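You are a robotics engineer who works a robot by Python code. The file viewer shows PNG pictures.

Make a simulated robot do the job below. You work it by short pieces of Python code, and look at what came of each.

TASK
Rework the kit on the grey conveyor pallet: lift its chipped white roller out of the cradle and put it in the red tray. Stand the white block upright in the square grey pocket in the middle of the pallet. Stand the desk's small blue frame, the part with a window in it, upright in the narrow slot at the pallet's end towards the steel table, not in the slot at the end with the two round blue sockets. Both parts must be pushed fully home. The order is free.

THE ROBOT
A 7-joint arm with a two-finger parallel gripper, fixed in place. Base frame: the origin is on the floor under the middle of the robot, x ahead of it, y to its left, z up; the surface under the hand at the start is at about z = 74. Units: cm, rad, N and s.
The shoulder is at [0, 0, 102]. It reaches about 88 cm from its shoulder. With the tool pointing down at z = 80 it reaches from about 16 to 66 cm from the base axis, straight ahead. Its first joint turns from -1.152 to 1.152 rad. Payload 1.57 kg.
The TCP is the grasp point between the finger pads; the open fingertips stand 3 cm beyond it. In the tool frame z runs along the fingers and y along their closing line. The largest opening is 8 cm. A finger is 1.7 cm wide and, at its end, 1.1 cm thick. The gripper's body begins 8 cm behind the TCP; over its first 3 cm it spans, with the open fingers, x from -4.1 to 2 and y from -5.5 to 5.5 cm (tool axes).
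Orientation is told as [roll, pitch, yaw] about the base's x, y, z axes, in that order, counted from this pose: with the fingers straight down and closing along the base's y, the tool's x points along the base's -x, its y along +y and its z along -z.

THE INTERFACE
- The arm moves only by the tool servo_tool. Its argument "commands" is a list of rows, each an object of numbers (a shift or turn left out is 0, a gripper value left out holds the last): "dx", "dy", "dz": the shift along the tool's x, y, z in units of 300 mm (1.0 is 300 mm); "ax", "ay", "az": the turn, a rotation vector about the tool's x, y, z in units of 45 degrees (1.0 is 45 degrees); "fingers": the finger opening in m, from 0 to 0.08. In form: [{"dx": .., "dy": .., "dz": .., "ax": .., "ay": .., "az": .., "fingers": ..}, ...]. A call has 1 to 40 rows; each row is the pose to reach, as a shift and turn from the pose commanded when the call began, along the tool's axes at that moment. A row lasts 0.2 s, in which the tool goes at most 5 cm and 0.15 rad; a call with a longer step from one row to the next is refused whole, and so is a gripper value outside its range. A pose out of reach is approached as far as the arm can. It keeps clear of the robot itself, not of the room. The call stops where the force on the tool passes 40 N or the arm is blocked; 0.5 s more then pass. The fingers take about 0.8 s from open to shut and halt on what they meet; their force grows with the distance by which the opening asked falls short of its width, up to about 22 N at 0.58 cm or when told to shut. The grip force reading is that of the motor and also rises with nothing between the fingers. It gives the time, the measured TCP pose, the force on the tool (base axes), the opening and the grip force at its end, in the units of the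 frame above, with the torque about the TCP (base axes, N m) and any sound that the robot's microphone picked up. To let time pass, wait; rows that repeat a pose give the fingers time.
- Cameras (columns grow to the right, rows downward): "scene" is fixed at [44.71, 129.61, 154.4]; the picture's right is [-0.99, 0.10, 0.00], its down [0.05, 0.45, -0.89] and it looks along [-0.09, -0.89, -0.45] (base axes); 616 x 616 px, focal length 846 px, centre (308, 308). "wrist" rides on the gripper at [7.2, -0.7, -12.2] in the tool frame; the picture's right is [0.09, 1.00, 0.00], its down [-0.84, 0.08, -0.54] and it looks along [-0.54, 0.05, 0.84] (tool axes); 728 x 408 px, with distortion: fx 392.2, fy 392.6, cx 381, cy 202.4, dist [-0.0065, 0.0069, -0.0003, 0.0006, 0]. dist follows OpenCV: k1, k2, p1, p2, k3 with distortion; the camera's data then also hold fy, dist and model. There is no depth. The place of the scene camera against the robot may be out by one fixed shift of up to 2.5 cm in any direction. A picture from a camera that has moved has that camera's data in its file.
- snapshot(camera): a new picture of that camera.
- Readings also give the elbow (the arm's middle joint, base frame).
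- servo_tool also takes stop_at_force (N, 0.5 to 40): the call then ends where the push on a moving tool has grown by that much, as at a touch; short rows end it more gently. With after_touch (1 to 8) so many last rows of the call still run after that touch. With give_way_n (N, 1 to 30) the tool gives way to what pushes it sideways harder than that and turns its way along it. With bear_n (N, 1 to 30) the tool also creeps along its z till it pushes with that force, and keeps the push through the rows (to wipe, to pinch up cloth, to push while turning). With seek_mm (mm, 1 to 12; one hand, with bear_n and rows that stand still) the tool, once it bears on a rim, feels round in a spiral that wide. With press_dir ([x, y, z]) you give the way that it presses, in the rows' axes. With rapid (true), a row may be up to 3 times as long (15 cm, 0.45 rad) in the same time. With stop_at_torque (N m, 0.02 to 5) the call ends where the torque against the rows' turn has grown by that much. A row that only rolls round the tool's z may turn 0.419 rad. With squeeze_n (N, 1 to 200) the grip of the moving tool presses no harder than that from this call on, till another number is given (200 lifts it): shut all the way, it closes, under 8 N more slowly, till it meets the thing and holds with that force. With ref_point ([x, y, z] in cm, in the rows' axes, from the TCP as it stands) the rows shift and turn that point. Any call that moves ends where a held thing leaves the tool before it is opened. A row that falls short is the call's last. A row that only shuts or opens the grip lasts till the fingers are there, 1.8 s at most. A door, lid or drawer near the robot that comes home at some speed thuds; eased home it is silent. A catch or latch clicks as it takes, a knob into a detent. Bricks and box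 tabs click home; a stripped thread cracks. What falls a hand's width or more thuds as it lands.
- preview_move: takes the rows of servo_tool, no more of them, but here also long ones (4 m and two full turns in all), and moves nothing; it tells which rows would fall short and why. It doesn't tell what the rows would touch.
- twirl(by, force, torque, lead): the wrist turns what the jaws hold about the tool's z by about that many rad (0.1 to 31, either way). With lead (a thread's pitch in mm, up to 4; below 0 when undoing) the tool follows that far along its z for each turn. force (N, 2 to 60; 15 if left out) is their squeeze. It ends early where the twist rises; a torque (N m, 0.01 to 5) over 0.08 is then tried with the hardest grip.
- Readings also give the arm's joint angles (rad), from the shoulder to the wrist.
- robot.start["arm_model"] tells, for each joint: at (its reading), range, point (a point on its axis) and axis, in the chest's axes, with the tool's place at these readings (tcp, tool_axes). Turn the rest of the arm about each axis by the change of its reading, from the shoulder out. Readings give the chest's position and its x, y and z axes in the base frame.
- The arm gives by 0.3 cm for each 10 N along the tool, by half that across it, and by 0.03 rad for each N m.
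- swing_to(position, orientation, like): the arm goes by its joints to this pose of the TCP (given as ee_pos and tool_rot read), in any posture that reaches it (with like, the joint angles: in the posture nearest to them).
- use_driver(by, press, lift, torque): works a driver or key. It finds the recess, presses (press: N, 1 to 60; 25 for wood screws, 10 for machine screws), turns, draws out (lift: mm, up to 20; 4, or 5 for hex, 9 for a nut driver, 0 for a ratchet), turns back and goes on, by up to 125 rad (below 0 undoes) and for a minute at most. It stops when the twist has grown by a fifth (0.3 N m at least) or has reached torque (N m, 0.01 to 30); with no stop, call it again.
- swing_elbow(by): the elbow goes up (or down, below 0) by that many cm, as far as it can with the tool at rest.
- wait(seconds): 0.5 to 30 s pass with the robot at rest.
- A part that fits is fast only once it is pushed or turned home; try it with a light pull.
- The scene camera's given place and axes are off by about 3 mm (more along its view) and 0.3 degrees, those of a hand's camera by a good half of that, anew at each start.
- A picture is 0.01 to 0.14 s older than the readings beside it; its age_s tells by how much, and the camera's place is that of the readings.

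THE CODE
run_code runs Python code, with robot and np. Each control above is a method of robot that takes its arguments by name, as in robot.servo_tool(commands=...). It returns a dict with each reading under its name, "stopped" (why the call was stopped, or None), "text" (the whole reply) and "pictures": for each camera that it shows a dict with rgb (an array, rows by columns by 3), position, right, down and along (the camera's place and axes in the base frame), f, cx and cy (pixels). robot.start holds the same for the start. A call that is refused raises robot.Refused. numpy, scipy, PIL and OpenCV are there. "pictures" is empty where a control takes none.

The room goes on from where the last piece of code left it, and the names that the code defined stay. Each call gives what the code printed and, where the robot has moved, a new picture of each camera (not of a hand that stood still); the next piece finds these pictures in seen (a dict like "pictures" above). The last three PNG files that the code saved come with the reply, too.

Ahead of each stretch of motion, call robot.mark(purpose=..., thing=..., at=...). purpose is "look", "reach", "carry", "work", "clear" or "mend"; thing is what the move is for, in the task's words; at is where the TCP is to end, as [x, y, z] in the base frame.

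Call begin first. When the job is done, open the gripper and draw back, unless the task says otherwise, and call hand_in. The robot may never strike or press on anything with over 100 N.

Request:
begin()

```text
The code runs in /workdir/runs/start0.
t: 0.0
ee_pos: [38.01, -14.19, 122.31]
tool_rot: [0.0, -0.001, 0.001]
force: [-0.4, -0.2, -0.5]
torque: [0.01, -0.02, 0.05]
finger_gap: 7.98
grasp_force: 0.2
joint angles: [0.358, 0.309, -0.094, 1.201, 0.0, 1.728, -0.358]
elbow: [11.78, -4.13, 137.27]
chest position: [0.16, 0.01, 102.11]
chest axes: [[1.0, 0.0, 0.0], [0.0, 1.0, 0.0], [0.0, 0.0, 1.0]]
at 0 s; pictures: scene, wrist
```

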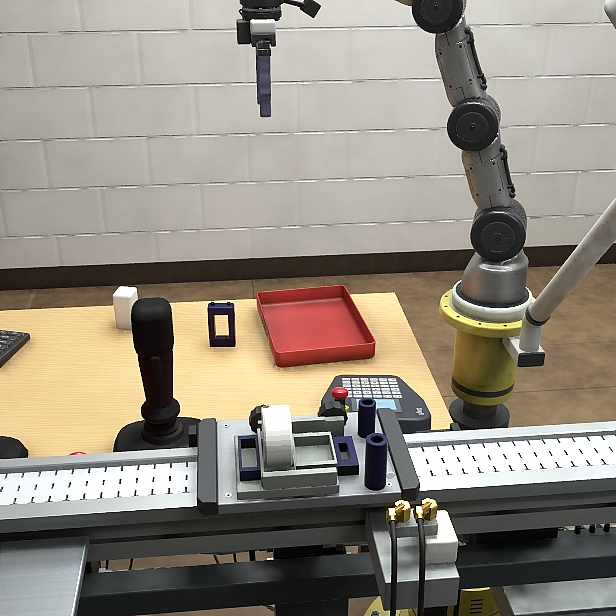

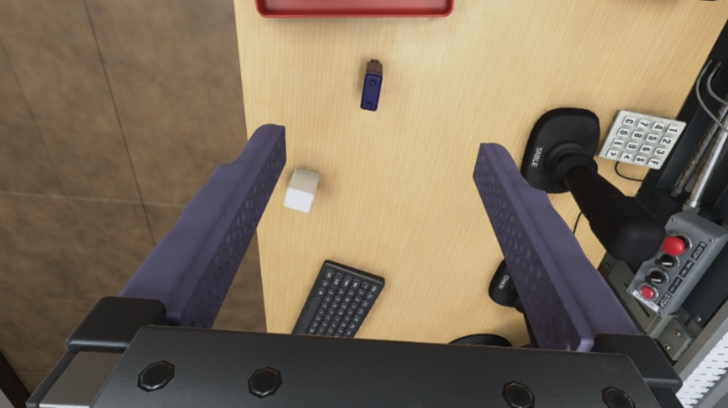

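```python
import numpy as np, cv2
from PIL import Image
S=robot.start
print(S.keys())
for k,v in S.items():
    if k not in('pictures',): print(k,v)
for n,p in S['pictures'].items():
    print(n,{k:v for k,v in p.items() if k!='rgb'})
def crop(p,x0,y0,x1,y1,s,name,grid=True):
    im=p['rgb'] if isinstance(p,dict) else p
    c=cv2.resize(np.ascontiguousarray(im[y0:y1,x0:x1]),None,fx=s,fy=s,interpolation=cv2.INTER_CUBIC)
    if grid:
        st=10 if s>=5 else 20
        for x in range((x0//st+1)*st,x1,st):
            X=int((x-x0+.5)*s); cv2.line(c,(X,0),(X,8),(0,255,0),1); cv2.putText(c,str(x),(X-12,20),0,0.35,(0,255,0),1)
        for y in range((y0//st+1)*st,y1,st):
            Y=int((y-y0+.5)*s); cv2.line(c,(0,Y),(8,Y),(0,255,0),1); cv2.putText(c,str(y),(10,Y+4),0,0.35,(0,255,0),1)
    Image.fromarray(c).save(name)
sc=S['pictures']['scene']; w0=S['pictures']['wrist']
crop(sc,190,370,430,530,5,'a.png')
crop(sc,90,260,390,380,4,'b.png')
crop(w0,250,30,430,230,5,'c.png')
```

```text
dict_keys(['stopped', 'text', 't', 'ee_pos', 'tool_rot', 'force', 'torque', 'finger_gap', 'grasp_force', 'joint angles', 'elbow', 'chest position', 'chest axes', 'pictures', 'arm_model'])
stopped None
text t: 0.0
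ee_pos: [38.01, -14.19, 122.31]
tool_rot: [0.0, -0.001, 0.001]
force: [-0.4, -0.2, -0.5]
torque: [0.01, -0.02, 0.05]
finger_gap: 7.98
grasp_force: 0.2
joint angles: [0.358, 0.309, -0.094, 1.201, 0.0, 1.728, -0.358]
elbow: [11.78, -4.13, 137.27]
chest position: [0.16, 0.01, 102.11]
chest axes: [[1.0, 0.0, 0.0], [0.0, 1.0, 0.0], [0.0, 0.0, 1.0]]
t 0.0
ee_pos [38.01, -14.19, 122.31]
tool_rot [0.0, -0.001, 0.001]
force [-0.4, -0.2, -0.5]
torque [0.01, -0.02, 0.05]
finger_gap 7.98
grasp_force 0.2
joint angles [0.358, 0.309, -0.094, 1.201, 0.0, 1.728, -0.358]
elbow [11.78, -4.13, 137.27]
chest position [0.16, 0.01, 102.11]
chest axes [[1.0, 0.0, 0.0], [0.0, 1.0, 0.0], [0.0, 0.0, 1.0]]
arm_model {'at': [0.35779, 0.3091, -0.0946, 1.19991, 0.0, 1.72718, -0.35779], 'range': [[-1.11701, 1.11701], [-1.46608, 2.05949], [-0.45379, 1.65806], [0.03491, 2.56563], [-2.86234, 2.86234], [-2.00713, 2.00713], [-3.00197, 3.00197]], 'point': [[0.0, 0.0, -11.8], [0.0, 0.0, 0.0], [5.26, -1.97, 17.6], [11.57, -4.33, 35.05], [19.75, -7.38, 39.33], [38.02, -14.21, 42.41], [38.02, -14.21, 35.81]], 'axis': [[0.0, 0.0, -1.0], [0.3502, 0.9367, 0.0], [0.3502, 0.9367, 0.0], [0.3502, 0.9367, 0.0], [0.9252, -0.3459, 0.1558], [0.3502, 0.9367, -0.0001], [0.0, -0.0001, -1.0]], 'slides': [False, False, False, False, False, False, False], 'tcp': [38.02, -14.22, 20.31], 'tool_axes': [[-1.0, 0.0, 0.0], [0.0, 1.0, -0.0001], [0.0, -0.0001, -1.0]]}
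scene {'position': array([ 44.71, 129.61, 154.4 ]), 'right': array([-0.9948,  0.1015,  0.    ]), 'down': array([ 0.0458,  0.4483, -0.8927]), 'along': array([-0.0906, -0.8881, -0.4507]), 'f': 846.2, 'cx': 308.0, 'cy': 308.0, 'age_s': 0.103}
wrist {'position': array([ 30.78, -14.83, 134.53]), 'right': array([-0.0919,  0.9957,  0.0012]), 'down': array([0.8369, 0.0766, 0.5419]), 'along': array([ 0.5395,  0.0509, -0.8405]), 'f': 392.2, 'cx': 381.0, 'cy': 202.4, 'fy': 392.6, 'dist': array([-0.0065,  0.0069, -0.0003,  0.0006,  0.    ]), 'model': 'radial', 'age_s': 0.083}
at 0 s; pictures: a.png, b.png, c.png
```

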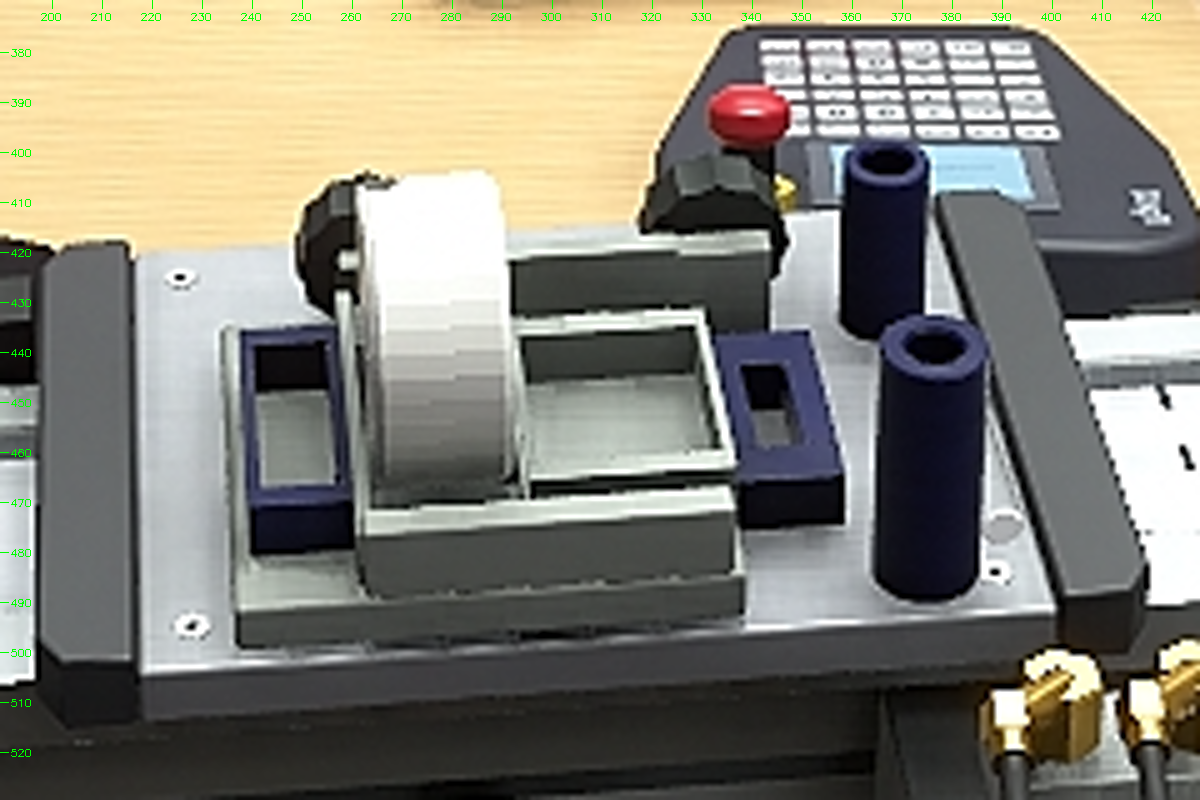

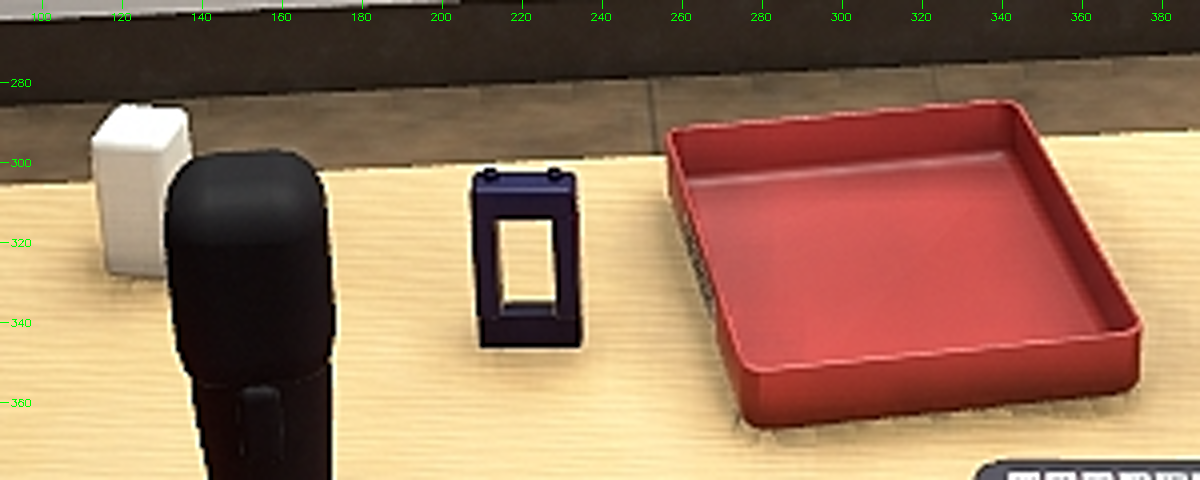

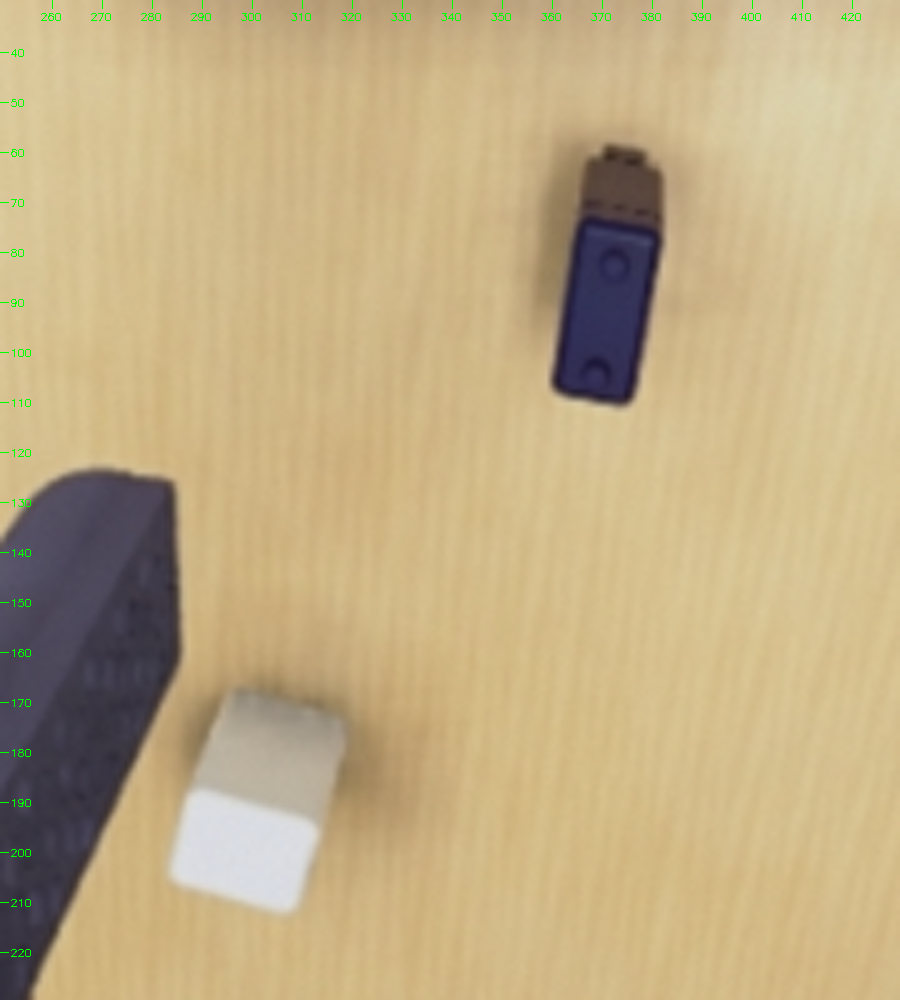

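```python
np.set_printoptions(precision=2,suppress=True,linewidth=160)
def ray(p,u,v):
    if 'dist' in p:
        K=np.array([[p['f'],0,p['cx']],[0,p['fy'],p['cy']],[0,0,1]])
        x,y=cv2.undistortPoints(np.array([[[u,v]]],float),K,np.array(p['dist']))[0,0]
    else:
        x=(u-p['cx'])/p['f']; y=(v-p['cy'])/p['f']
    d=p['along']+x*p['right']+y*p['down']
    return np.array(p['position'],float),d/np.linalg.norm(d)
def onz(p,u,v,z):
    o,d=ray(p,u,v); return o+d*(z-o[2])/d[2]
def proj(p,X):
    X=np.atleast_2d(X)-p['position']
    x=X@p['right']/(X@p['along']); y=X@p['down']/(X@p['along'])
    if 'dist' in p:
        k1,k2,p1,p2,k3=p['dist']; r2=x*x+y*y; g=1+k1*r2+k2*r2*r2
        x,y=x*g+2*p1*x*y+p2*(r2+2*x*x), y*g+p1*(r2+2*y*y)+2*p2*x*y
    return np.c_[p['cx']+p['f']*x,p['cy']+p.get('fy',p['f'])*y]
def tri(obs):
    A=np.zeros((3,3));b=np.zeros(3);R=[]
    for p,u,v in obs:
        o,d=ray(p,u,v);M=np.eye(3)-np.outer(d,d);A+=M;b+=M@o;R.append((o,M))
    X=np.linalg.solve(A,b)
    return X,[round(float(np.linalg.norm(M@(X-o))),2) for o,M in R]
print('frame stud1',tri([(sc,228,303),(w0,372.5,82)]))
print('frame stud2',tri([(sc,212,303),(w0,369,104)]))
print('tray corner',tri([(sc,257,292),(w0,258,12)]), tri([(sc,277,351),(w0,451,12)]))
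print('block top', tri([(sc,124.5,291),(w0,298.5,199.5)]))
print('block base',onz(w0,296,167,74),onz(w0,319,173,74))
print('frame base',onz(w0,367,61,74),onz(w0,382,63,74),onz(sc,210,346,74),onz(sc,235,346,74))
print('joystick top',tri([(sc,152,305),(w0,640,240)]))
for z in (85,90,95,100,105):
    print(z,[onz(sc,u,v,z) for u,v in [(217,421),(217,503),(400,491),(378,410)]])
for u,v in [(257,292),(342,285),(374,340),(277,351)]: print(onz(sc,u,v,77))
crop(w0,528,150,728,408,4,'a.png')
crop(sc,0,380,616,616,2,'b.png')
crop(sc,400,0,616,400,2,'c.png')
```

```text
frame stud1 (array([ 45.27, -14.53,  83.11]), [0.05, 0.05])
frame stud2 (array([ 48.25, -14.76,  83.14]), [0.03, 0.03])
tray corner (array([ 39.13, -30.27,  77.57]), [0.0, 0.0]) (array([36.75, -4.95, 77.6 ]), [0.07, 0.07])
block top (array([ 65.51, -24.83,  81.62]), [0.09, 0.09])
block base [ 63.71 -26.53  74.  ] [ 64.53 -22.54  74.  ]
frame base [ 44.88 -15.55  74.  ] [ 44.96 -13.3   74.  ] [ 49.08 -14.5   74.  ] [ 44.26 -14.01  74.  ]
joystick top (array([56.07, 17.43, 99.08]), [0.1, 0.1])
85 [array([47.45, 27.42, 85.  ]), array([47.56, 45.48, 85.  ]), array([24.35, 45.51, 85.  ]), array([23.9 , 26.98, 85.  ])]
90 [array([47.25, 34.79, 90.  ]), array([47.35, 51.54, 90.  ]), array([25.82, 51.57, 90.  ]), array([25.4 , 34.37, 90.  ])]
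95 [array([47.05, 42.15, 95.  ]), array([47.15, 57.61, 95.  ]), array([27.28, 57.63, 95.  ]), array([26.9 , 41.76, 95.  ])]
100 [array([ 46.86,  49.51, 100.  ]), array([ 46.94,  63.67, 100.  ]), array([ 28.75,  63.69, 100.  ]), array([ 28.4 ,  49.16, 100.  ])]
105 [array([ 46.66,  56.87, 105.  ]), array([ 46.74,  69.73, 105.  ]), array([ 30.22,  69.75, 105.  ]), array([ 29.9 ,  56.55, 105.  ])]
[ 39.09 -31.44  77.  ]
[ 20.78 -33.06  77.  ]
[18.12 -8.3  77.  ]
[36.62 -5.98 77.  ]
at 0 s; pictures: a.png, b.png, c.png
```

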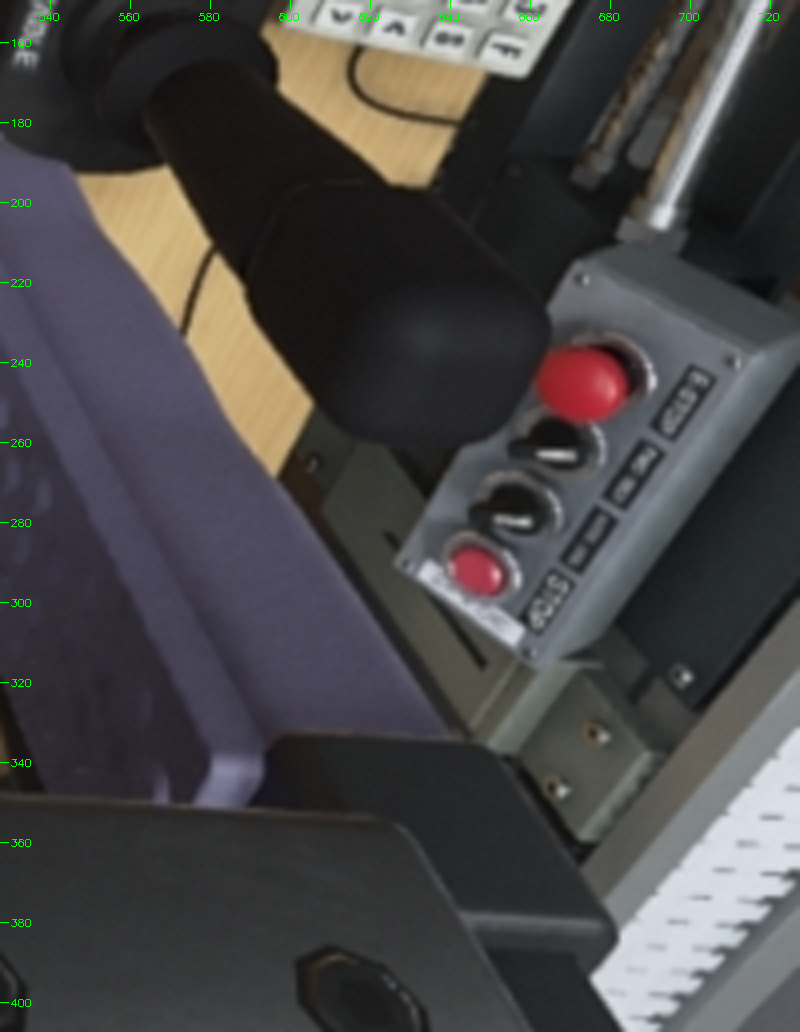

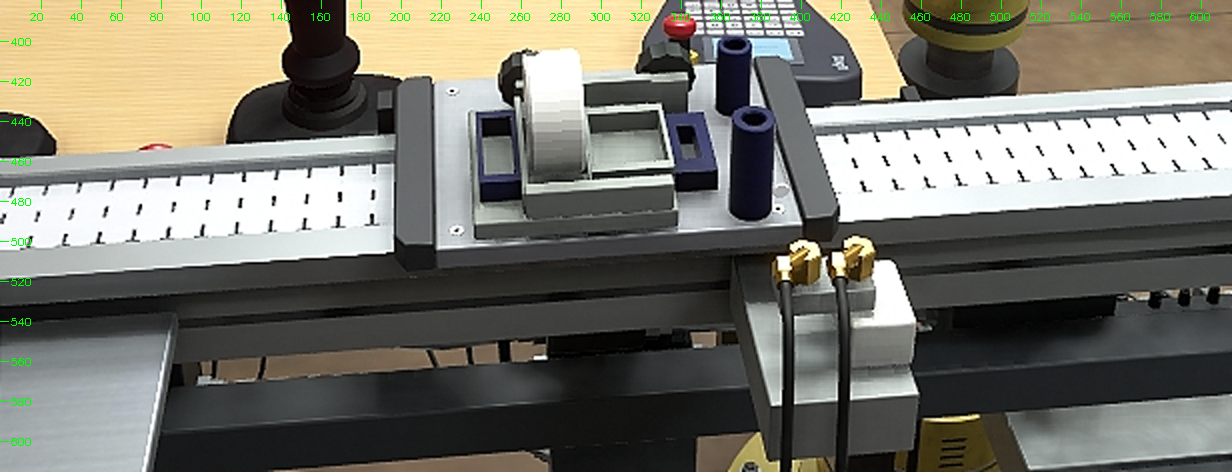

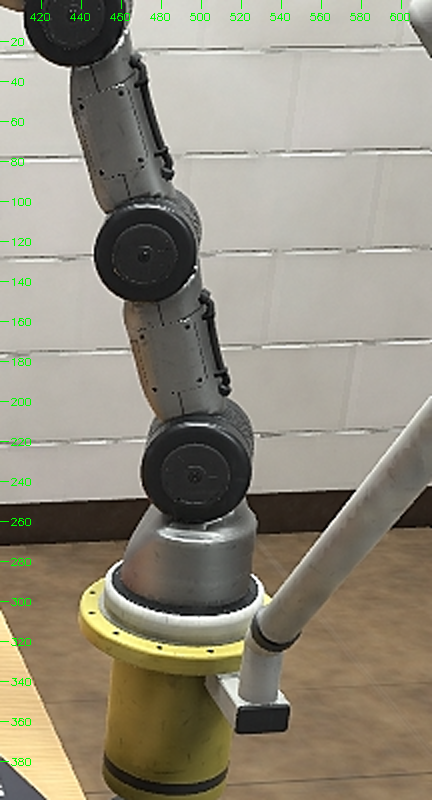

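```python
print(proj(sc,[[38.01,-14.19+4.5,119.31],[38.01,-14.19-4.5,119.31],[0,0,102],[0,0,90.3]]))
crop(sc,220,0,330,130,8,'a.png')
# belt near edge (robot side): scene
for z in (80,85,88,90,92,95):
    print(z,onz(sc,0,472,z),onz(sc,190,461,z),onz(sc,600,435,z),'|',onz(w0,727,333,z),onz(w0,676,392,z))
```

```text
[[262.87 118.21]
 [260.09 105.4 ]
 [493.64 228.73]
 [487.03 291.25]]
80 [78.15 29.63 80.  ] [51.57 29.8  80.  ] [-9.63 29.62 80.  ] | [91.75 64.08 80.  ] [113.36  64.13  80.  ]
85 [75.91 36.35 85.  ] [51.1 36.5 85. ] [-5.97 36.34 85.  ] | [86.16 56.84 85.  ] [105.78  56.89  85.  ]
88 [74.56 40.38 88.  ] [50.83 40.53 88.  ] [-3.78 40.37 88.  ] | [82.81 52.5  88.  ] [101.24  52.54  88.  ]
90 [73.66 43.07 90.  ] [50.64 43.21 90.  ] [-2.32 43.06 90.  ] | [80.57 49.61 90.  ] [98.21 49.65 90.  ]
92 [72.76 45.76 92.  ] [50.46 45.89 92.  ] [-0.86 45.75 92.  ] | [78.33 46.71 92.  ] [95.18 46.75 92.  ]
95 [71.41 49.79 95.  ] [50.18 49.92 95.  ] [ 1.33 49.78 95.  ] | [74.98 42.37 95.  ] [90.64 42.41 95.  ]
at 0 s; pictures: a.png
```

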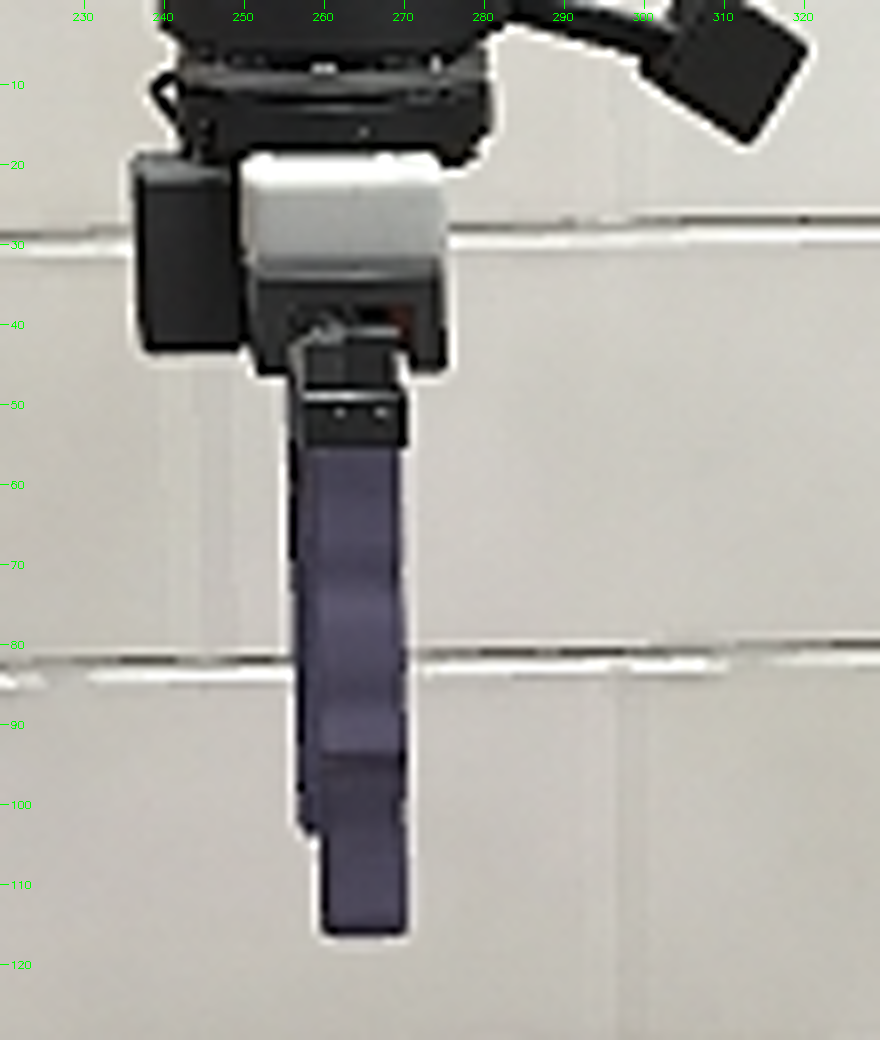

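```python
from scipy.spatial.transform import Rotation as Ro, Slerp
from scipy.interpolate import PchipInterpolator, CubicSpline
R0=np.diag([-1.,1,-1])
def Rrpy(r): return Ro.from_euler('xyz',r).as_matrix()@R0
def Rty(tilt,yaw): return Rrpy([0,-np.radians(tilt),np.radians(yaw)])
cmd={'p':np.array(S['ee_pos']),'R':Rrpy([0,0,0])}
last=S
def rows_of(poses,fing=None,base=None):
    b=base or cmd; out=[]
    for i,(p,R) in enumerate(poses):
        d=b['R'].T@(np.array(p)-b['p'])/30; a=Ro.from_matrix(b['R'].T@R).as_rotvec()/(np.pi/4)
        r=dict(dx=d[0],dy=d[1],dz=d[2],ax=a[0],ay=a[1],az=a[2]); r={k:float(v) for k,v in r.items()}
        if fing is not None and fing[i] is not None: r['fingers']=float(fing[i])
        out.append(r)
    return out
def path(wps,vmax=3.5,wmax=0.11,nmin=2):
    P=np.array([cmd['p']]+[np.array(w[0],float) for w in wps]); Rs=Ro.from_matrix([cmd['R']]+[w[1] for w in wps])
    seg=[max(np.linalg.norm(P[i+1]-P[i])/vmax,(Rs[i].inv()*Rs[i+1]).magnitude()/wmax,1e-3) for i in range(len(P)-1)]
    s=np.r_[0,np.cumsum(seg)]; f=PchipInterpolator(s,P); sl=Slerp(s,Rs)
    n=max(nmin,int(np.ceil(s[-1]))+2)
    w=np.minimum(1,np.minimum(np.arange(n)+.8,np.arange(n)[::-1]+.6)/2.5); t=np.cumsum(w)/w.sum()*s[-1]; t=np.minimum(t,s[-1])
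    return [(f(x),sl(x).as_matrix()) for x in t]
def show(r): print({k:r[k] for k in ('t','ee_pos','tool_rot','force','torque','finger_gap','grasp_force','joint angles','stopped') if k in r})
def run(poses,fing=None,**kw):
    global last
    if fing is not None and np.isscalar(fing): fing=[fing]*len(poses)
    r=robot.servo_tool(commands=rows_of(poses,fing),**kw); last=r
    if r['stopped'] or 'bear_n' in kw or np.linalg.norm(np.array(r['ee_pos'])-poses[-1][0])>0.6:
        print('!!',r['text']); cmd['p']=np.array(r['ee_pos']); cmd['R']=Rrpy(r['tool_rot'])
    else:
        cmd['p']=np.array(poses[-1][0],float); cmd['R']=poses[-1][1]; show(r)
        if 'sound' in r['text']: print(r['text'])
    return r
def prev(poses): print(robot.preview_move(commands=rows_of(poses))['text'])
def wr(p,R): return np.linalg.norm(np.array(p)-22.1*R[:,2]-[0.16,0,102.1])
print('block top',[onz(w0,u,v,81.6) for u,v in [(289,187),(314,194),(308,213),(283,206)]])
for z in (97,98,99):
  print('pocket',[onz(sc,u,v,z) for u,v in [(294,436),(329,434),(333,461),(296,463)]])
  print('slot',[onz(sc,u,v,z) for u,v in [(240.5,438.5),(255,437.5),(257,466),(242,467.5)]])
for p,R in [([39,36,119],Rty(12,85)),([41,50,103],Rty(30,90)),([41,48,112],Rty(30,90)),([44,50,112],Rty(35,90)),([44,50,104],Rty(35,90))]:
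    print(wr(p,R))
prev(path([([39,36,119],Rty(12,85))])+[([41,48,112],Rty(30,90)),([41,50,103],Rty(30,90)),([44,50,112],Rty(35,90))])
```

```text
block top [array([ 63.21, -26.24,  81.6 ]), array([ 64.15, -22.34,  81.6 ]), array([ 67.89, -23.32,  81.6 ]), array([ 66.89, -27.33,  81.6 ])]
pocket [array([38.12, 49.06, 97.  ]), array([34.04, 49.08, 97.  ]), array([34.23, 54.21, 97.  ]), array([38.35, 54.15, 97.  ])]
slot [array([44.3 , 48.92, 97.  ]), array([42.63, 48.9 , 97.  ]), array([42.66, 54.25, 97.  ]), array([44.3 , 54.35, 97.  ])]
pocket [array([38.24, 50.46, 98.  ]), array([34.23, 50.48, 98.  ]), array([34.42, 55.52, 98.  ]), array([38.46, 55.47, 98.  ])]
slot [array([44.31, 50.33, 98.  ]), array([42.67, 50.3 , 98.  ]), array([42.69, 55.57, 98.  ]), array([44.31, 55.66, 98.  ])]
pocket [array([38.35, 51.87, 99.  ]), array([34.41, 51.88, 99.  ]), array([34.6 , 56.84, 99.  ]), array([38.57, 56.78, 99.  ])]
slot [array([44.32, 51.74, 99.  ]), array([42.7 , 51.71, 99.  ]), array([42.73, 56.88, 99.  ]), array([44.32, 56.98, 99.  ])]
62.837439536836605
59.88802960995248
62.26139250119608
64.0250437501152
60.95206365943304
every row is in reach
at 0 s; pictures: scene, wrist
```

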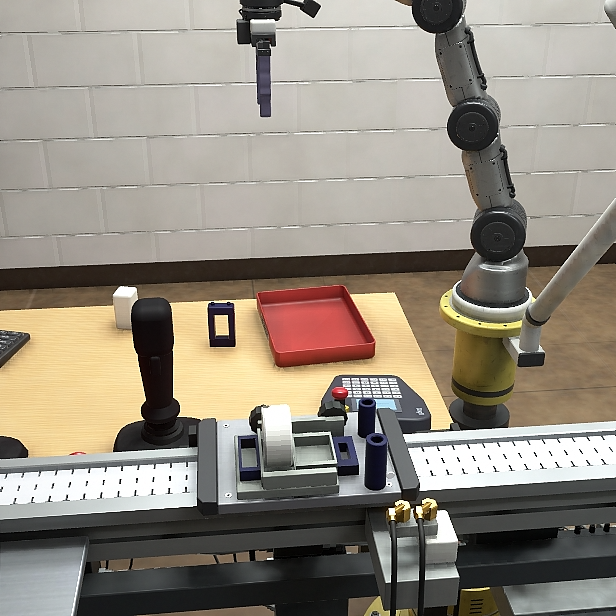

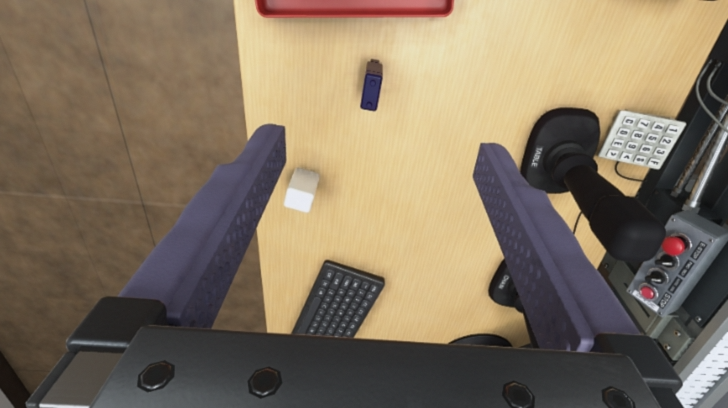

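```python
p1=[39.5,39,116.5];R1=Rty(15,90);print(wr(p1,R1))
robot.mark(purpose='reach',thing='chipped white roller',at=[40.5,52,104])
r=run(path([(p1,R1)]))
print(r['text'], r['pictures'].keys())
```

```text
62.71400003164158
{'t': 4.0, 'ee_pos': [39.48, 39.04, 116.56], 'tool_rot': [0.001, -0.258, 1.569], 'force': [-0.3, 0.3, -0.1], 'torque': [0.01, 0.01, -0.01], 'finger_gap': 7.98, 'grasp_force': 0.0, 'joint angles': [-0.702, 0.637, -0.066, 0.855, 0.197, 1.55, -0.857], 'stopped': None}
t: 4.0
ee_pos: [39.48, 39.04, 116.56]
tool_rot: [0.001, -0.258, 1.569]
force: [-0.3, 0.3, -0.1]
torque: [0.01, 0.01, -0.01]
finger_gap: 7.98
grasp_force: 0.0
joint angles: [-0.702, 0.637, -0.066, 0.855, 0.197, 1.55, -0.857]
elbow: [17.75, 15.17, 131.04]
joints allow a turn about the tool's z of: [3.84, -2.094]
chest position: [0.16, 0.01, 102.11]
chest axes: [[1.0, 0.0, 0.0], [0.0, 1.0, 0.0], [0.0, 0.0, 1.0]] dict_keys([])
at 4 s; pictures: scene, wrist
```

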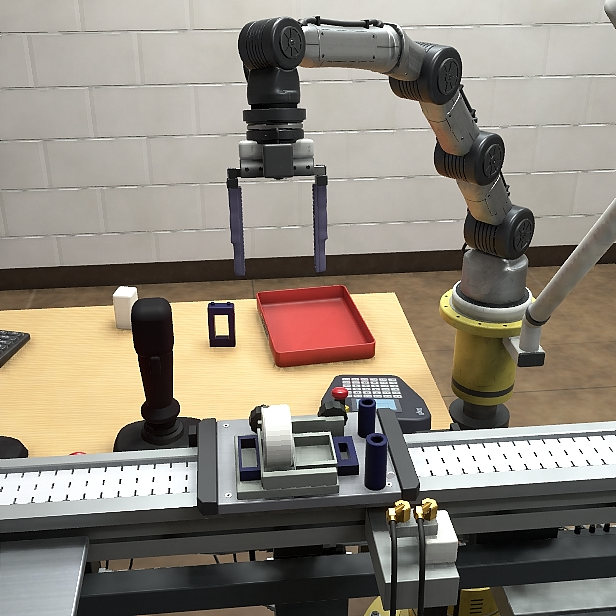

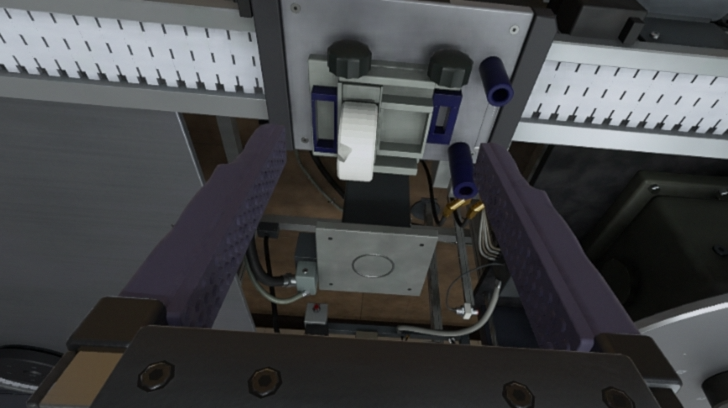

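```python
def snap(cam,n=4):
    L=[]
    for i in range(n):
        r=robot.snapshot(camera=cam); L.append(r['pictures'][cam])
    p=dict(L[-1]); p['f32']=np.mean([l['rgb'].astype(np.float32) for l in L],0); p['rgb']=np.clip(p['f32']+.5,0,255).astype(np.uint8)
    p['ee']=np.array(r.get('ee_pos',last['ee_pos'])); p['rot']=np.array(r.get('tool_rot',last['tool_rot']))
    return p
w1=snap('wrist'); s1=snap('scene')
print({k:v for k,v in w1.items() if k not in('rgb','f32')})
crop(w1,285,0,535,200,5,'a.png')
crop(w1,305,70,470,190,8,'b.png')
crop(s1,225,395,365,510,9,'c.png')
```

```text
{'position': array([ 40.09,  28.85, 126.48]), 'right': array([-1.  , -0.09, -0.02]), 'down': array([-0.08,  0.67,  0.74]), 'along': array([-0.05,  0.74, -0.67]), 'f': 392.2, 'cx': 381.0, 'cy': 202.4, 'fy': 392.6, 'dist': array([-0.01,  0.01, -0.  ,  0.  ,  0.  ]), 'model': 'radial', 'age_s': 0.108, 'ee': array([ 39.48,  39.04, 116.56]), 'rot': array([ 0.  , -0.26,  1.57])}
at 4 s; pictures: a.png, b.png, c.png
```

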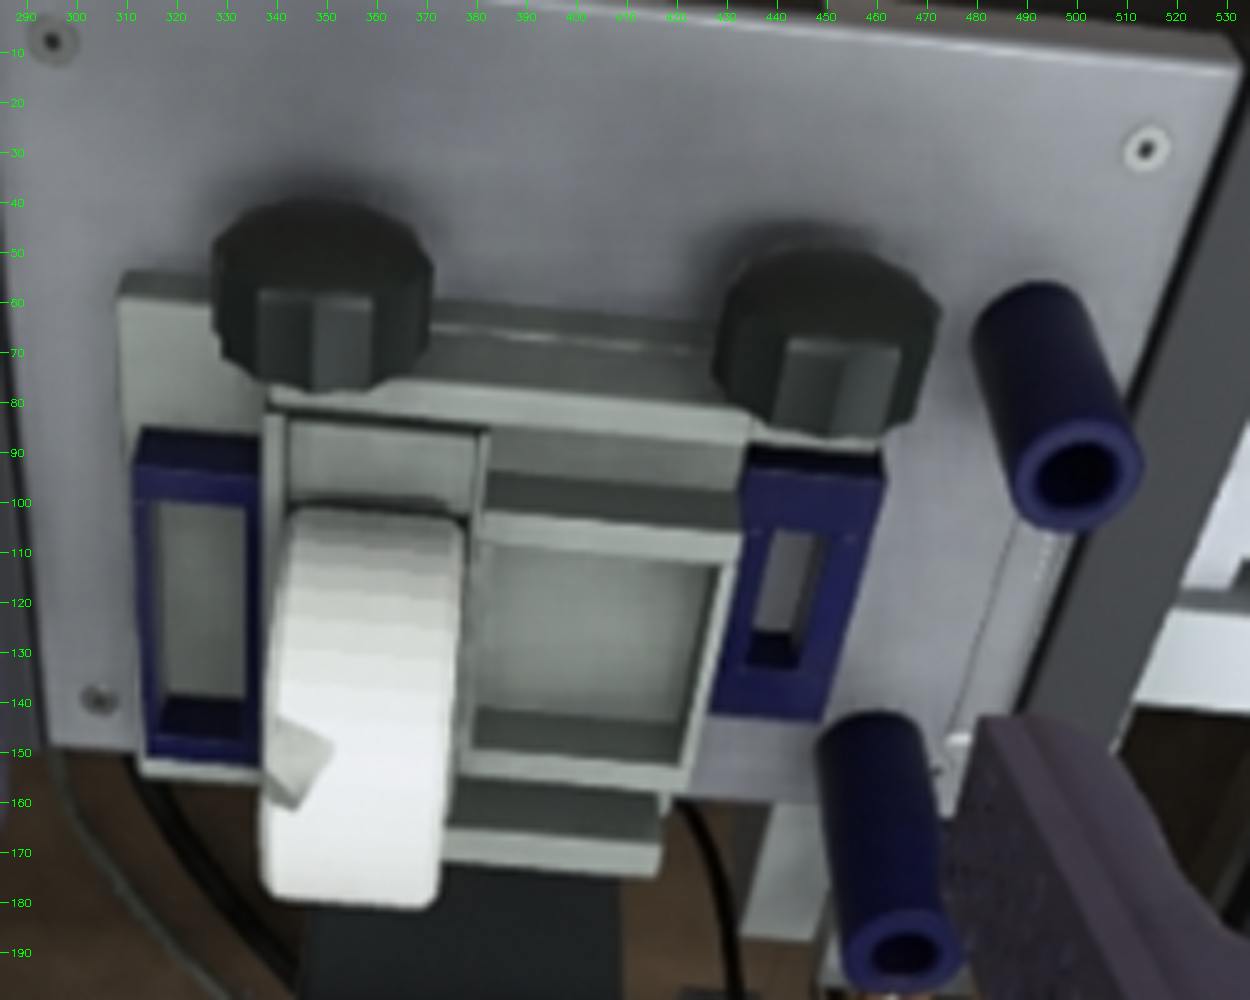

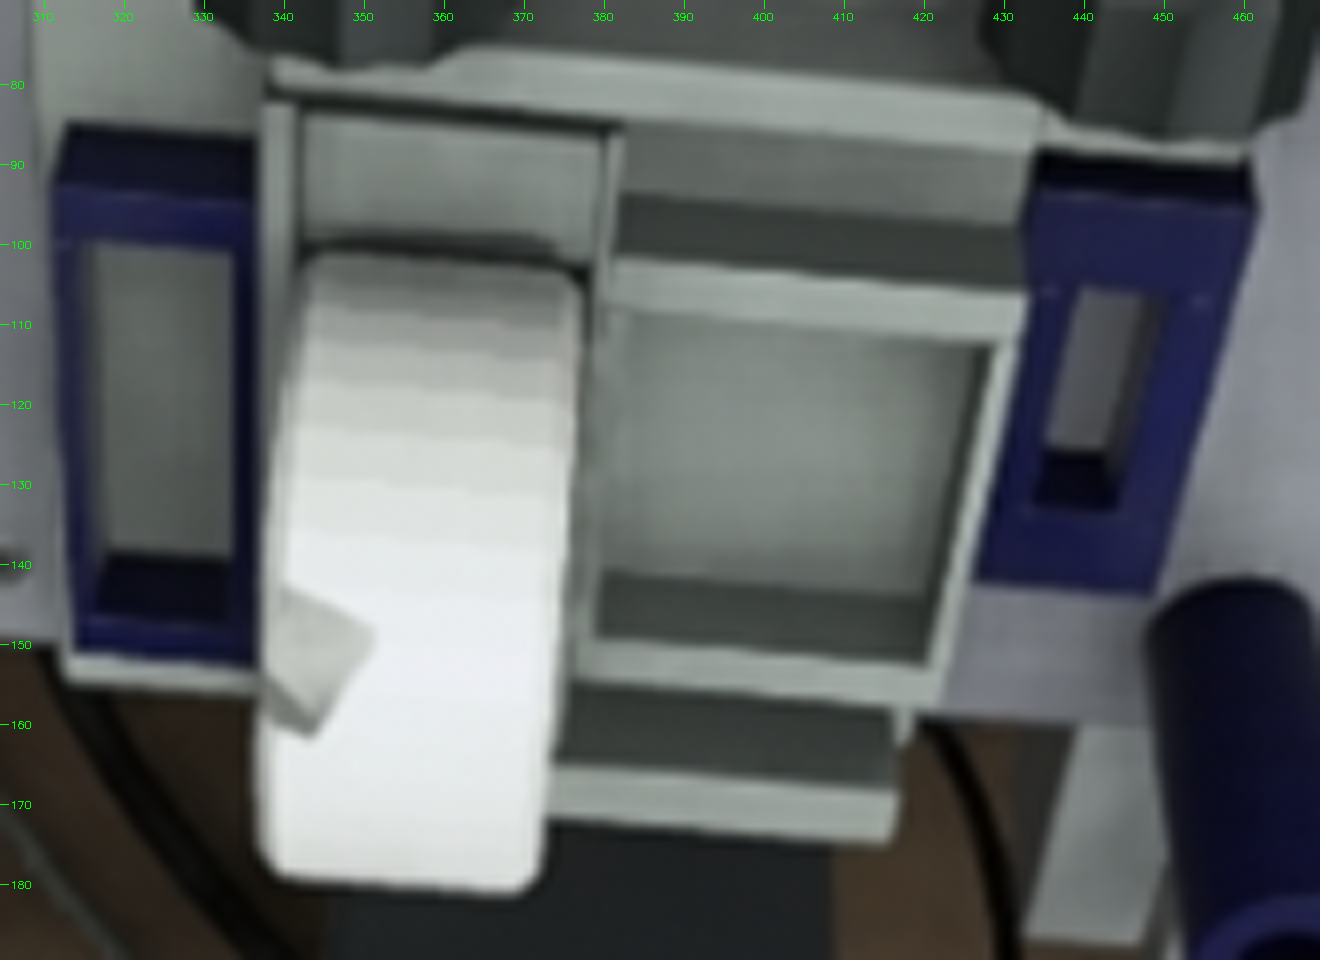

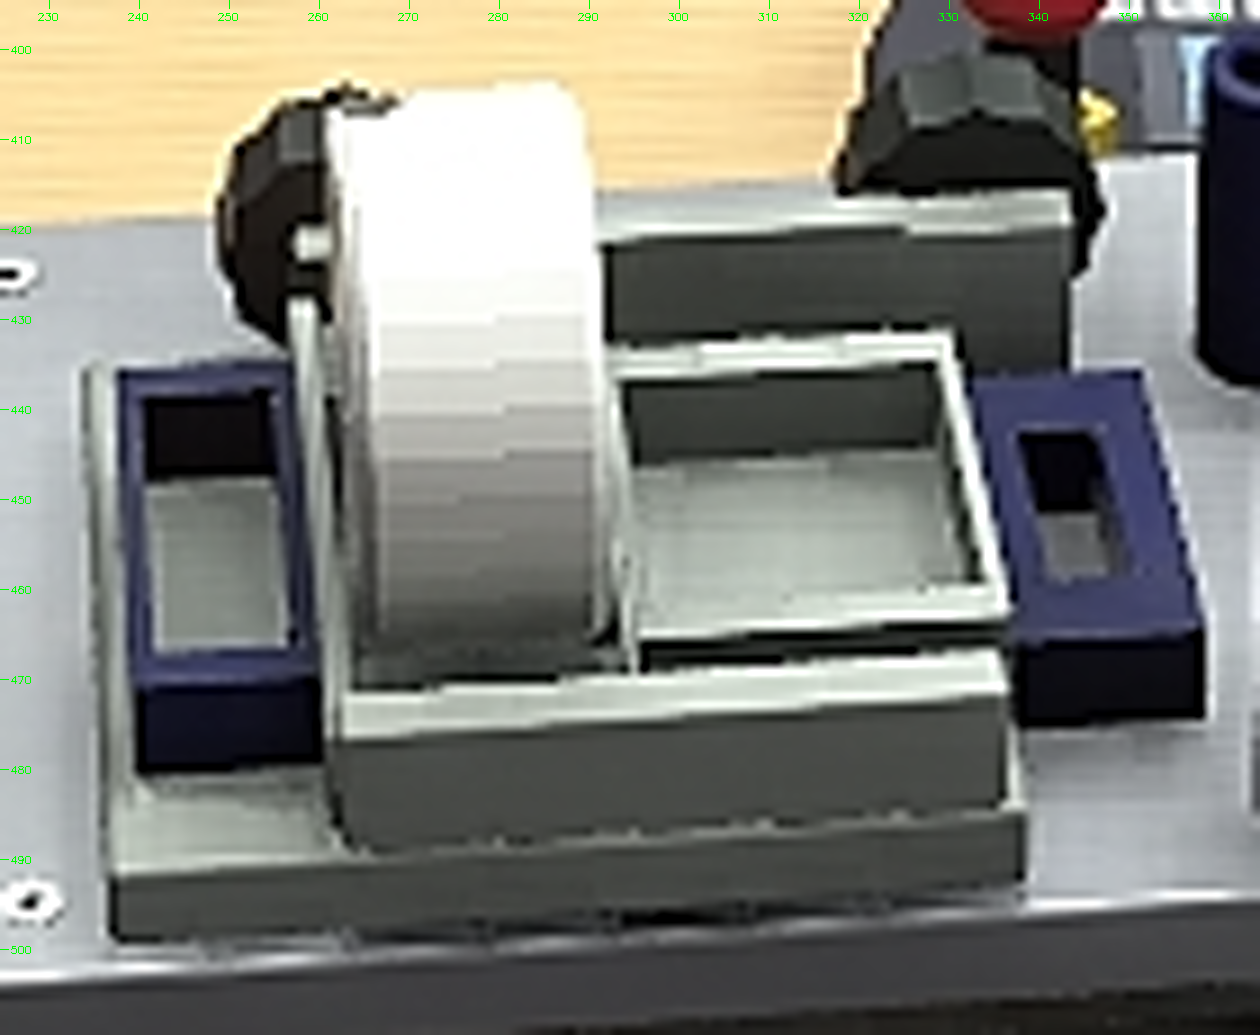

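```python
def tool2base(p,X): return p['ee']+np.atleast_2d(X)@Rrpy(p['rot']).T
tips=np.array([[sx*.85,sy*y,3] for sy in(1,-1) for y in (4,5.1) for sx in (1,-1)])
print(np.c_[tips,proj(s1,tool2base(s1,tips)),proj(w1,tool2base(w1,tips))])
crop(s1,220,230,340,290,10,'a.png')
pairs={'screw1':((225.5,425),(295.2,7.7)),'screw2':((228,494.7),(304.7,139.7)),'screw3':((388.7,484),(471.5,153.8)),
'sockA':((366.8,401.3),(500.5,94.3)),'sockB':((376.6,439),(465.5,190)),
'slot++':((241.6,467),(316.2,146.3)),'slot-+':((258,466.2),(336,147.5)),'slot+-':((240.3,438.5),(314.6,99.5)),'slot--':((255,437.7),(336.3,101)),
'pock--':((328.6,434.2),(428.8,112.4)),'pock-+':((333.8,459.4),(420.3,152.8)),'pock++':((295.5,461.8),(378.7,149.5)),'pock+-':((293.3,436.7),(380.7,107.8)),
's2a':((337.6,442.6),(439.4,105.3)),'s2b':((350.5,458.3),(444.2,133.5)),'s2o':((358.3,464.3),(448.5,144)),
'base++':((236.5,491.3),(312.5,154.7)),'wallfar':((336.3,471),(416,174.8))}
for k,(a,b) in pairs.items(): print(k,*tri([(s1,*a),(w1,*b)]))
```

```text
[[  0.85   4.     3.   307.89 269.93 475.11 143.75]
 [ -0.85   4.     3.   309.3  272.31 466.59 178.9 ]
 [  0.85   5.1    3.   317.16 269.54 500.72 145.96]
 [ -0.85   5.1    3.   318.73 271.91 490.89 180.88]
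 [  0.85  -4.     3.   239.9  272.8  283.38 127.22]
 [ -0.85  -4.     3.   240.17 275.24 284.98 164.11]
 [  0.85  -5.1    3.   230.47 273.2  256.29 124.89]
 [ -0.85  -5.1    3.   230.58 275.65 259.36 162.02]]
screw1 [46.23 41.99 94.27] [0.19, 0.19]
screw2 [46.18 55.31 94.19] [0.21, 0.21]
screw3 [28.36 55.42 94.18] [0.3, 0.3]
sockA [29.29 45.37 98.68] [0.26, 0.26]
sockB [ 29.88  55.04 100.12] [0.29, 0.29]
slot++ [44.58 53.91 96.76] [0.24, 0.24]
slot-+ [42.71 53.9  96.71] [0.18, 0.18]
slot+- [44.55 48.6  96.81] [0.23, 0.23]
slot-- [42.75 48.58 96.76] [0.13, 0.13]
pock-- [34.34 48.92 96.81] [0.28, 0.28]
pock-+ [34.33 53.68 96.76] [0.27, 0.27]
pock++ [38.54 53.66 96.78] [0.18, 0.18]
pock+- [38.57 48.9  96.78] [0.37, 0.37]
s2a [33.27 48.92 95.53] [0.28, 0.28]
s2b [32.18 52.05 95.52] [0.27, 0.27]
s2o [31.48 53.28 95.54] [0.27, 0.27]
base++ [45.24 56.27 95.36] [0.22, 0.22]
wallfar [34.39 56.29 97.17] [0.25, 0.25]
at 4 s; pictures: a.png
```

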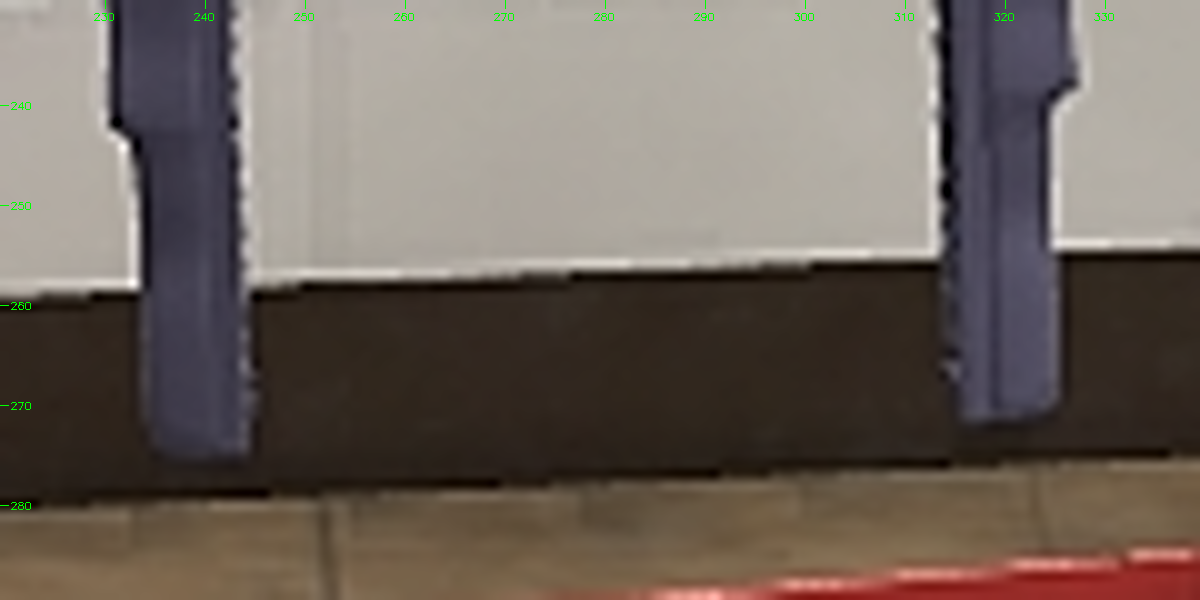

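```python
from scipy.optimize import least_squares
rs=[ray(w1,360,102),ray(w1,354,180.7),ray(s1,276,404.6),ray(s1,278,465.5)]
def f(q): return [abs((q[0]-o[1])*d[2]-(q[1]-o[2])*d[1])/np.hypot(d[1],d[2])-q[2] for o,d in rs]
o=least_squares(f,[51.3,99,3.3]);print(o.x,o.fun)
print(onz(w1,337,155,102),onz(w1,374.3,157,102),onz(s1,261.5,412,102),onz(s1,290,410,102))
print('cradle walls',tri([(s1,258,428),(w1,339.5,82.5)]),tri([(s1,263,476.5),(w1,338,169)]))
print('knob',tri([(s1,332,400.5),(w1,453,68)]))
```

```text
[51.25 98.85  3.43] [ 0.04  0.05 -0.05 -0.04]
[ 42.31  50.23 102.  ] [ 39.25  50.12 102.  ] [ 41.88  51.2  102.  ] [ 38.71  51.13 102.  ]
cradle walls (array([42.4 , 46.72, 96.81]), [0.22, 0.22]) (array([42.37, 56.33, 97.16]), [0.26, 0.26])
knob (array([33.37, 43.83, 98.08]), [0.34, 0.34])
at 4 s; pictures: none, as the robot has not moved
```

```python
Rr=Rty(20,90); rc=np.array([40.9,51.25,98.85]); pg=rc-2.1*Rr[:,2]
robot.mark(purpose='reach',thing='chipped white roller',at=pg.tolist())
r=run(path([(pg-7*Rr[:,2],Rr)],vmax=3))
w2=snap('wrist'); s2=snap('scene')
crop(w2,270,20,520,200,5,'a.png')
crop(s2,205,300,345,480,6,'b.png')
```

```text
{'t': 5.9, 'ee_pos': [40.89, 48.23, 107.24], 'tool_rot': [-0.005, -0.348, 1.574], 'force': [-0.1, 0.1, -0.4], 'torque': [-0.03, 0.01, 0.0], 'finger_gap': 7.98, 'grasp_force': 0.0, 'joint angles': [-0.784, 0.803, -0.005, 0.789, 0.25, 1.311, -0.824], 'stopped': None}
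at 6 s; pictures: scene, wrist, a.png, b.png
```

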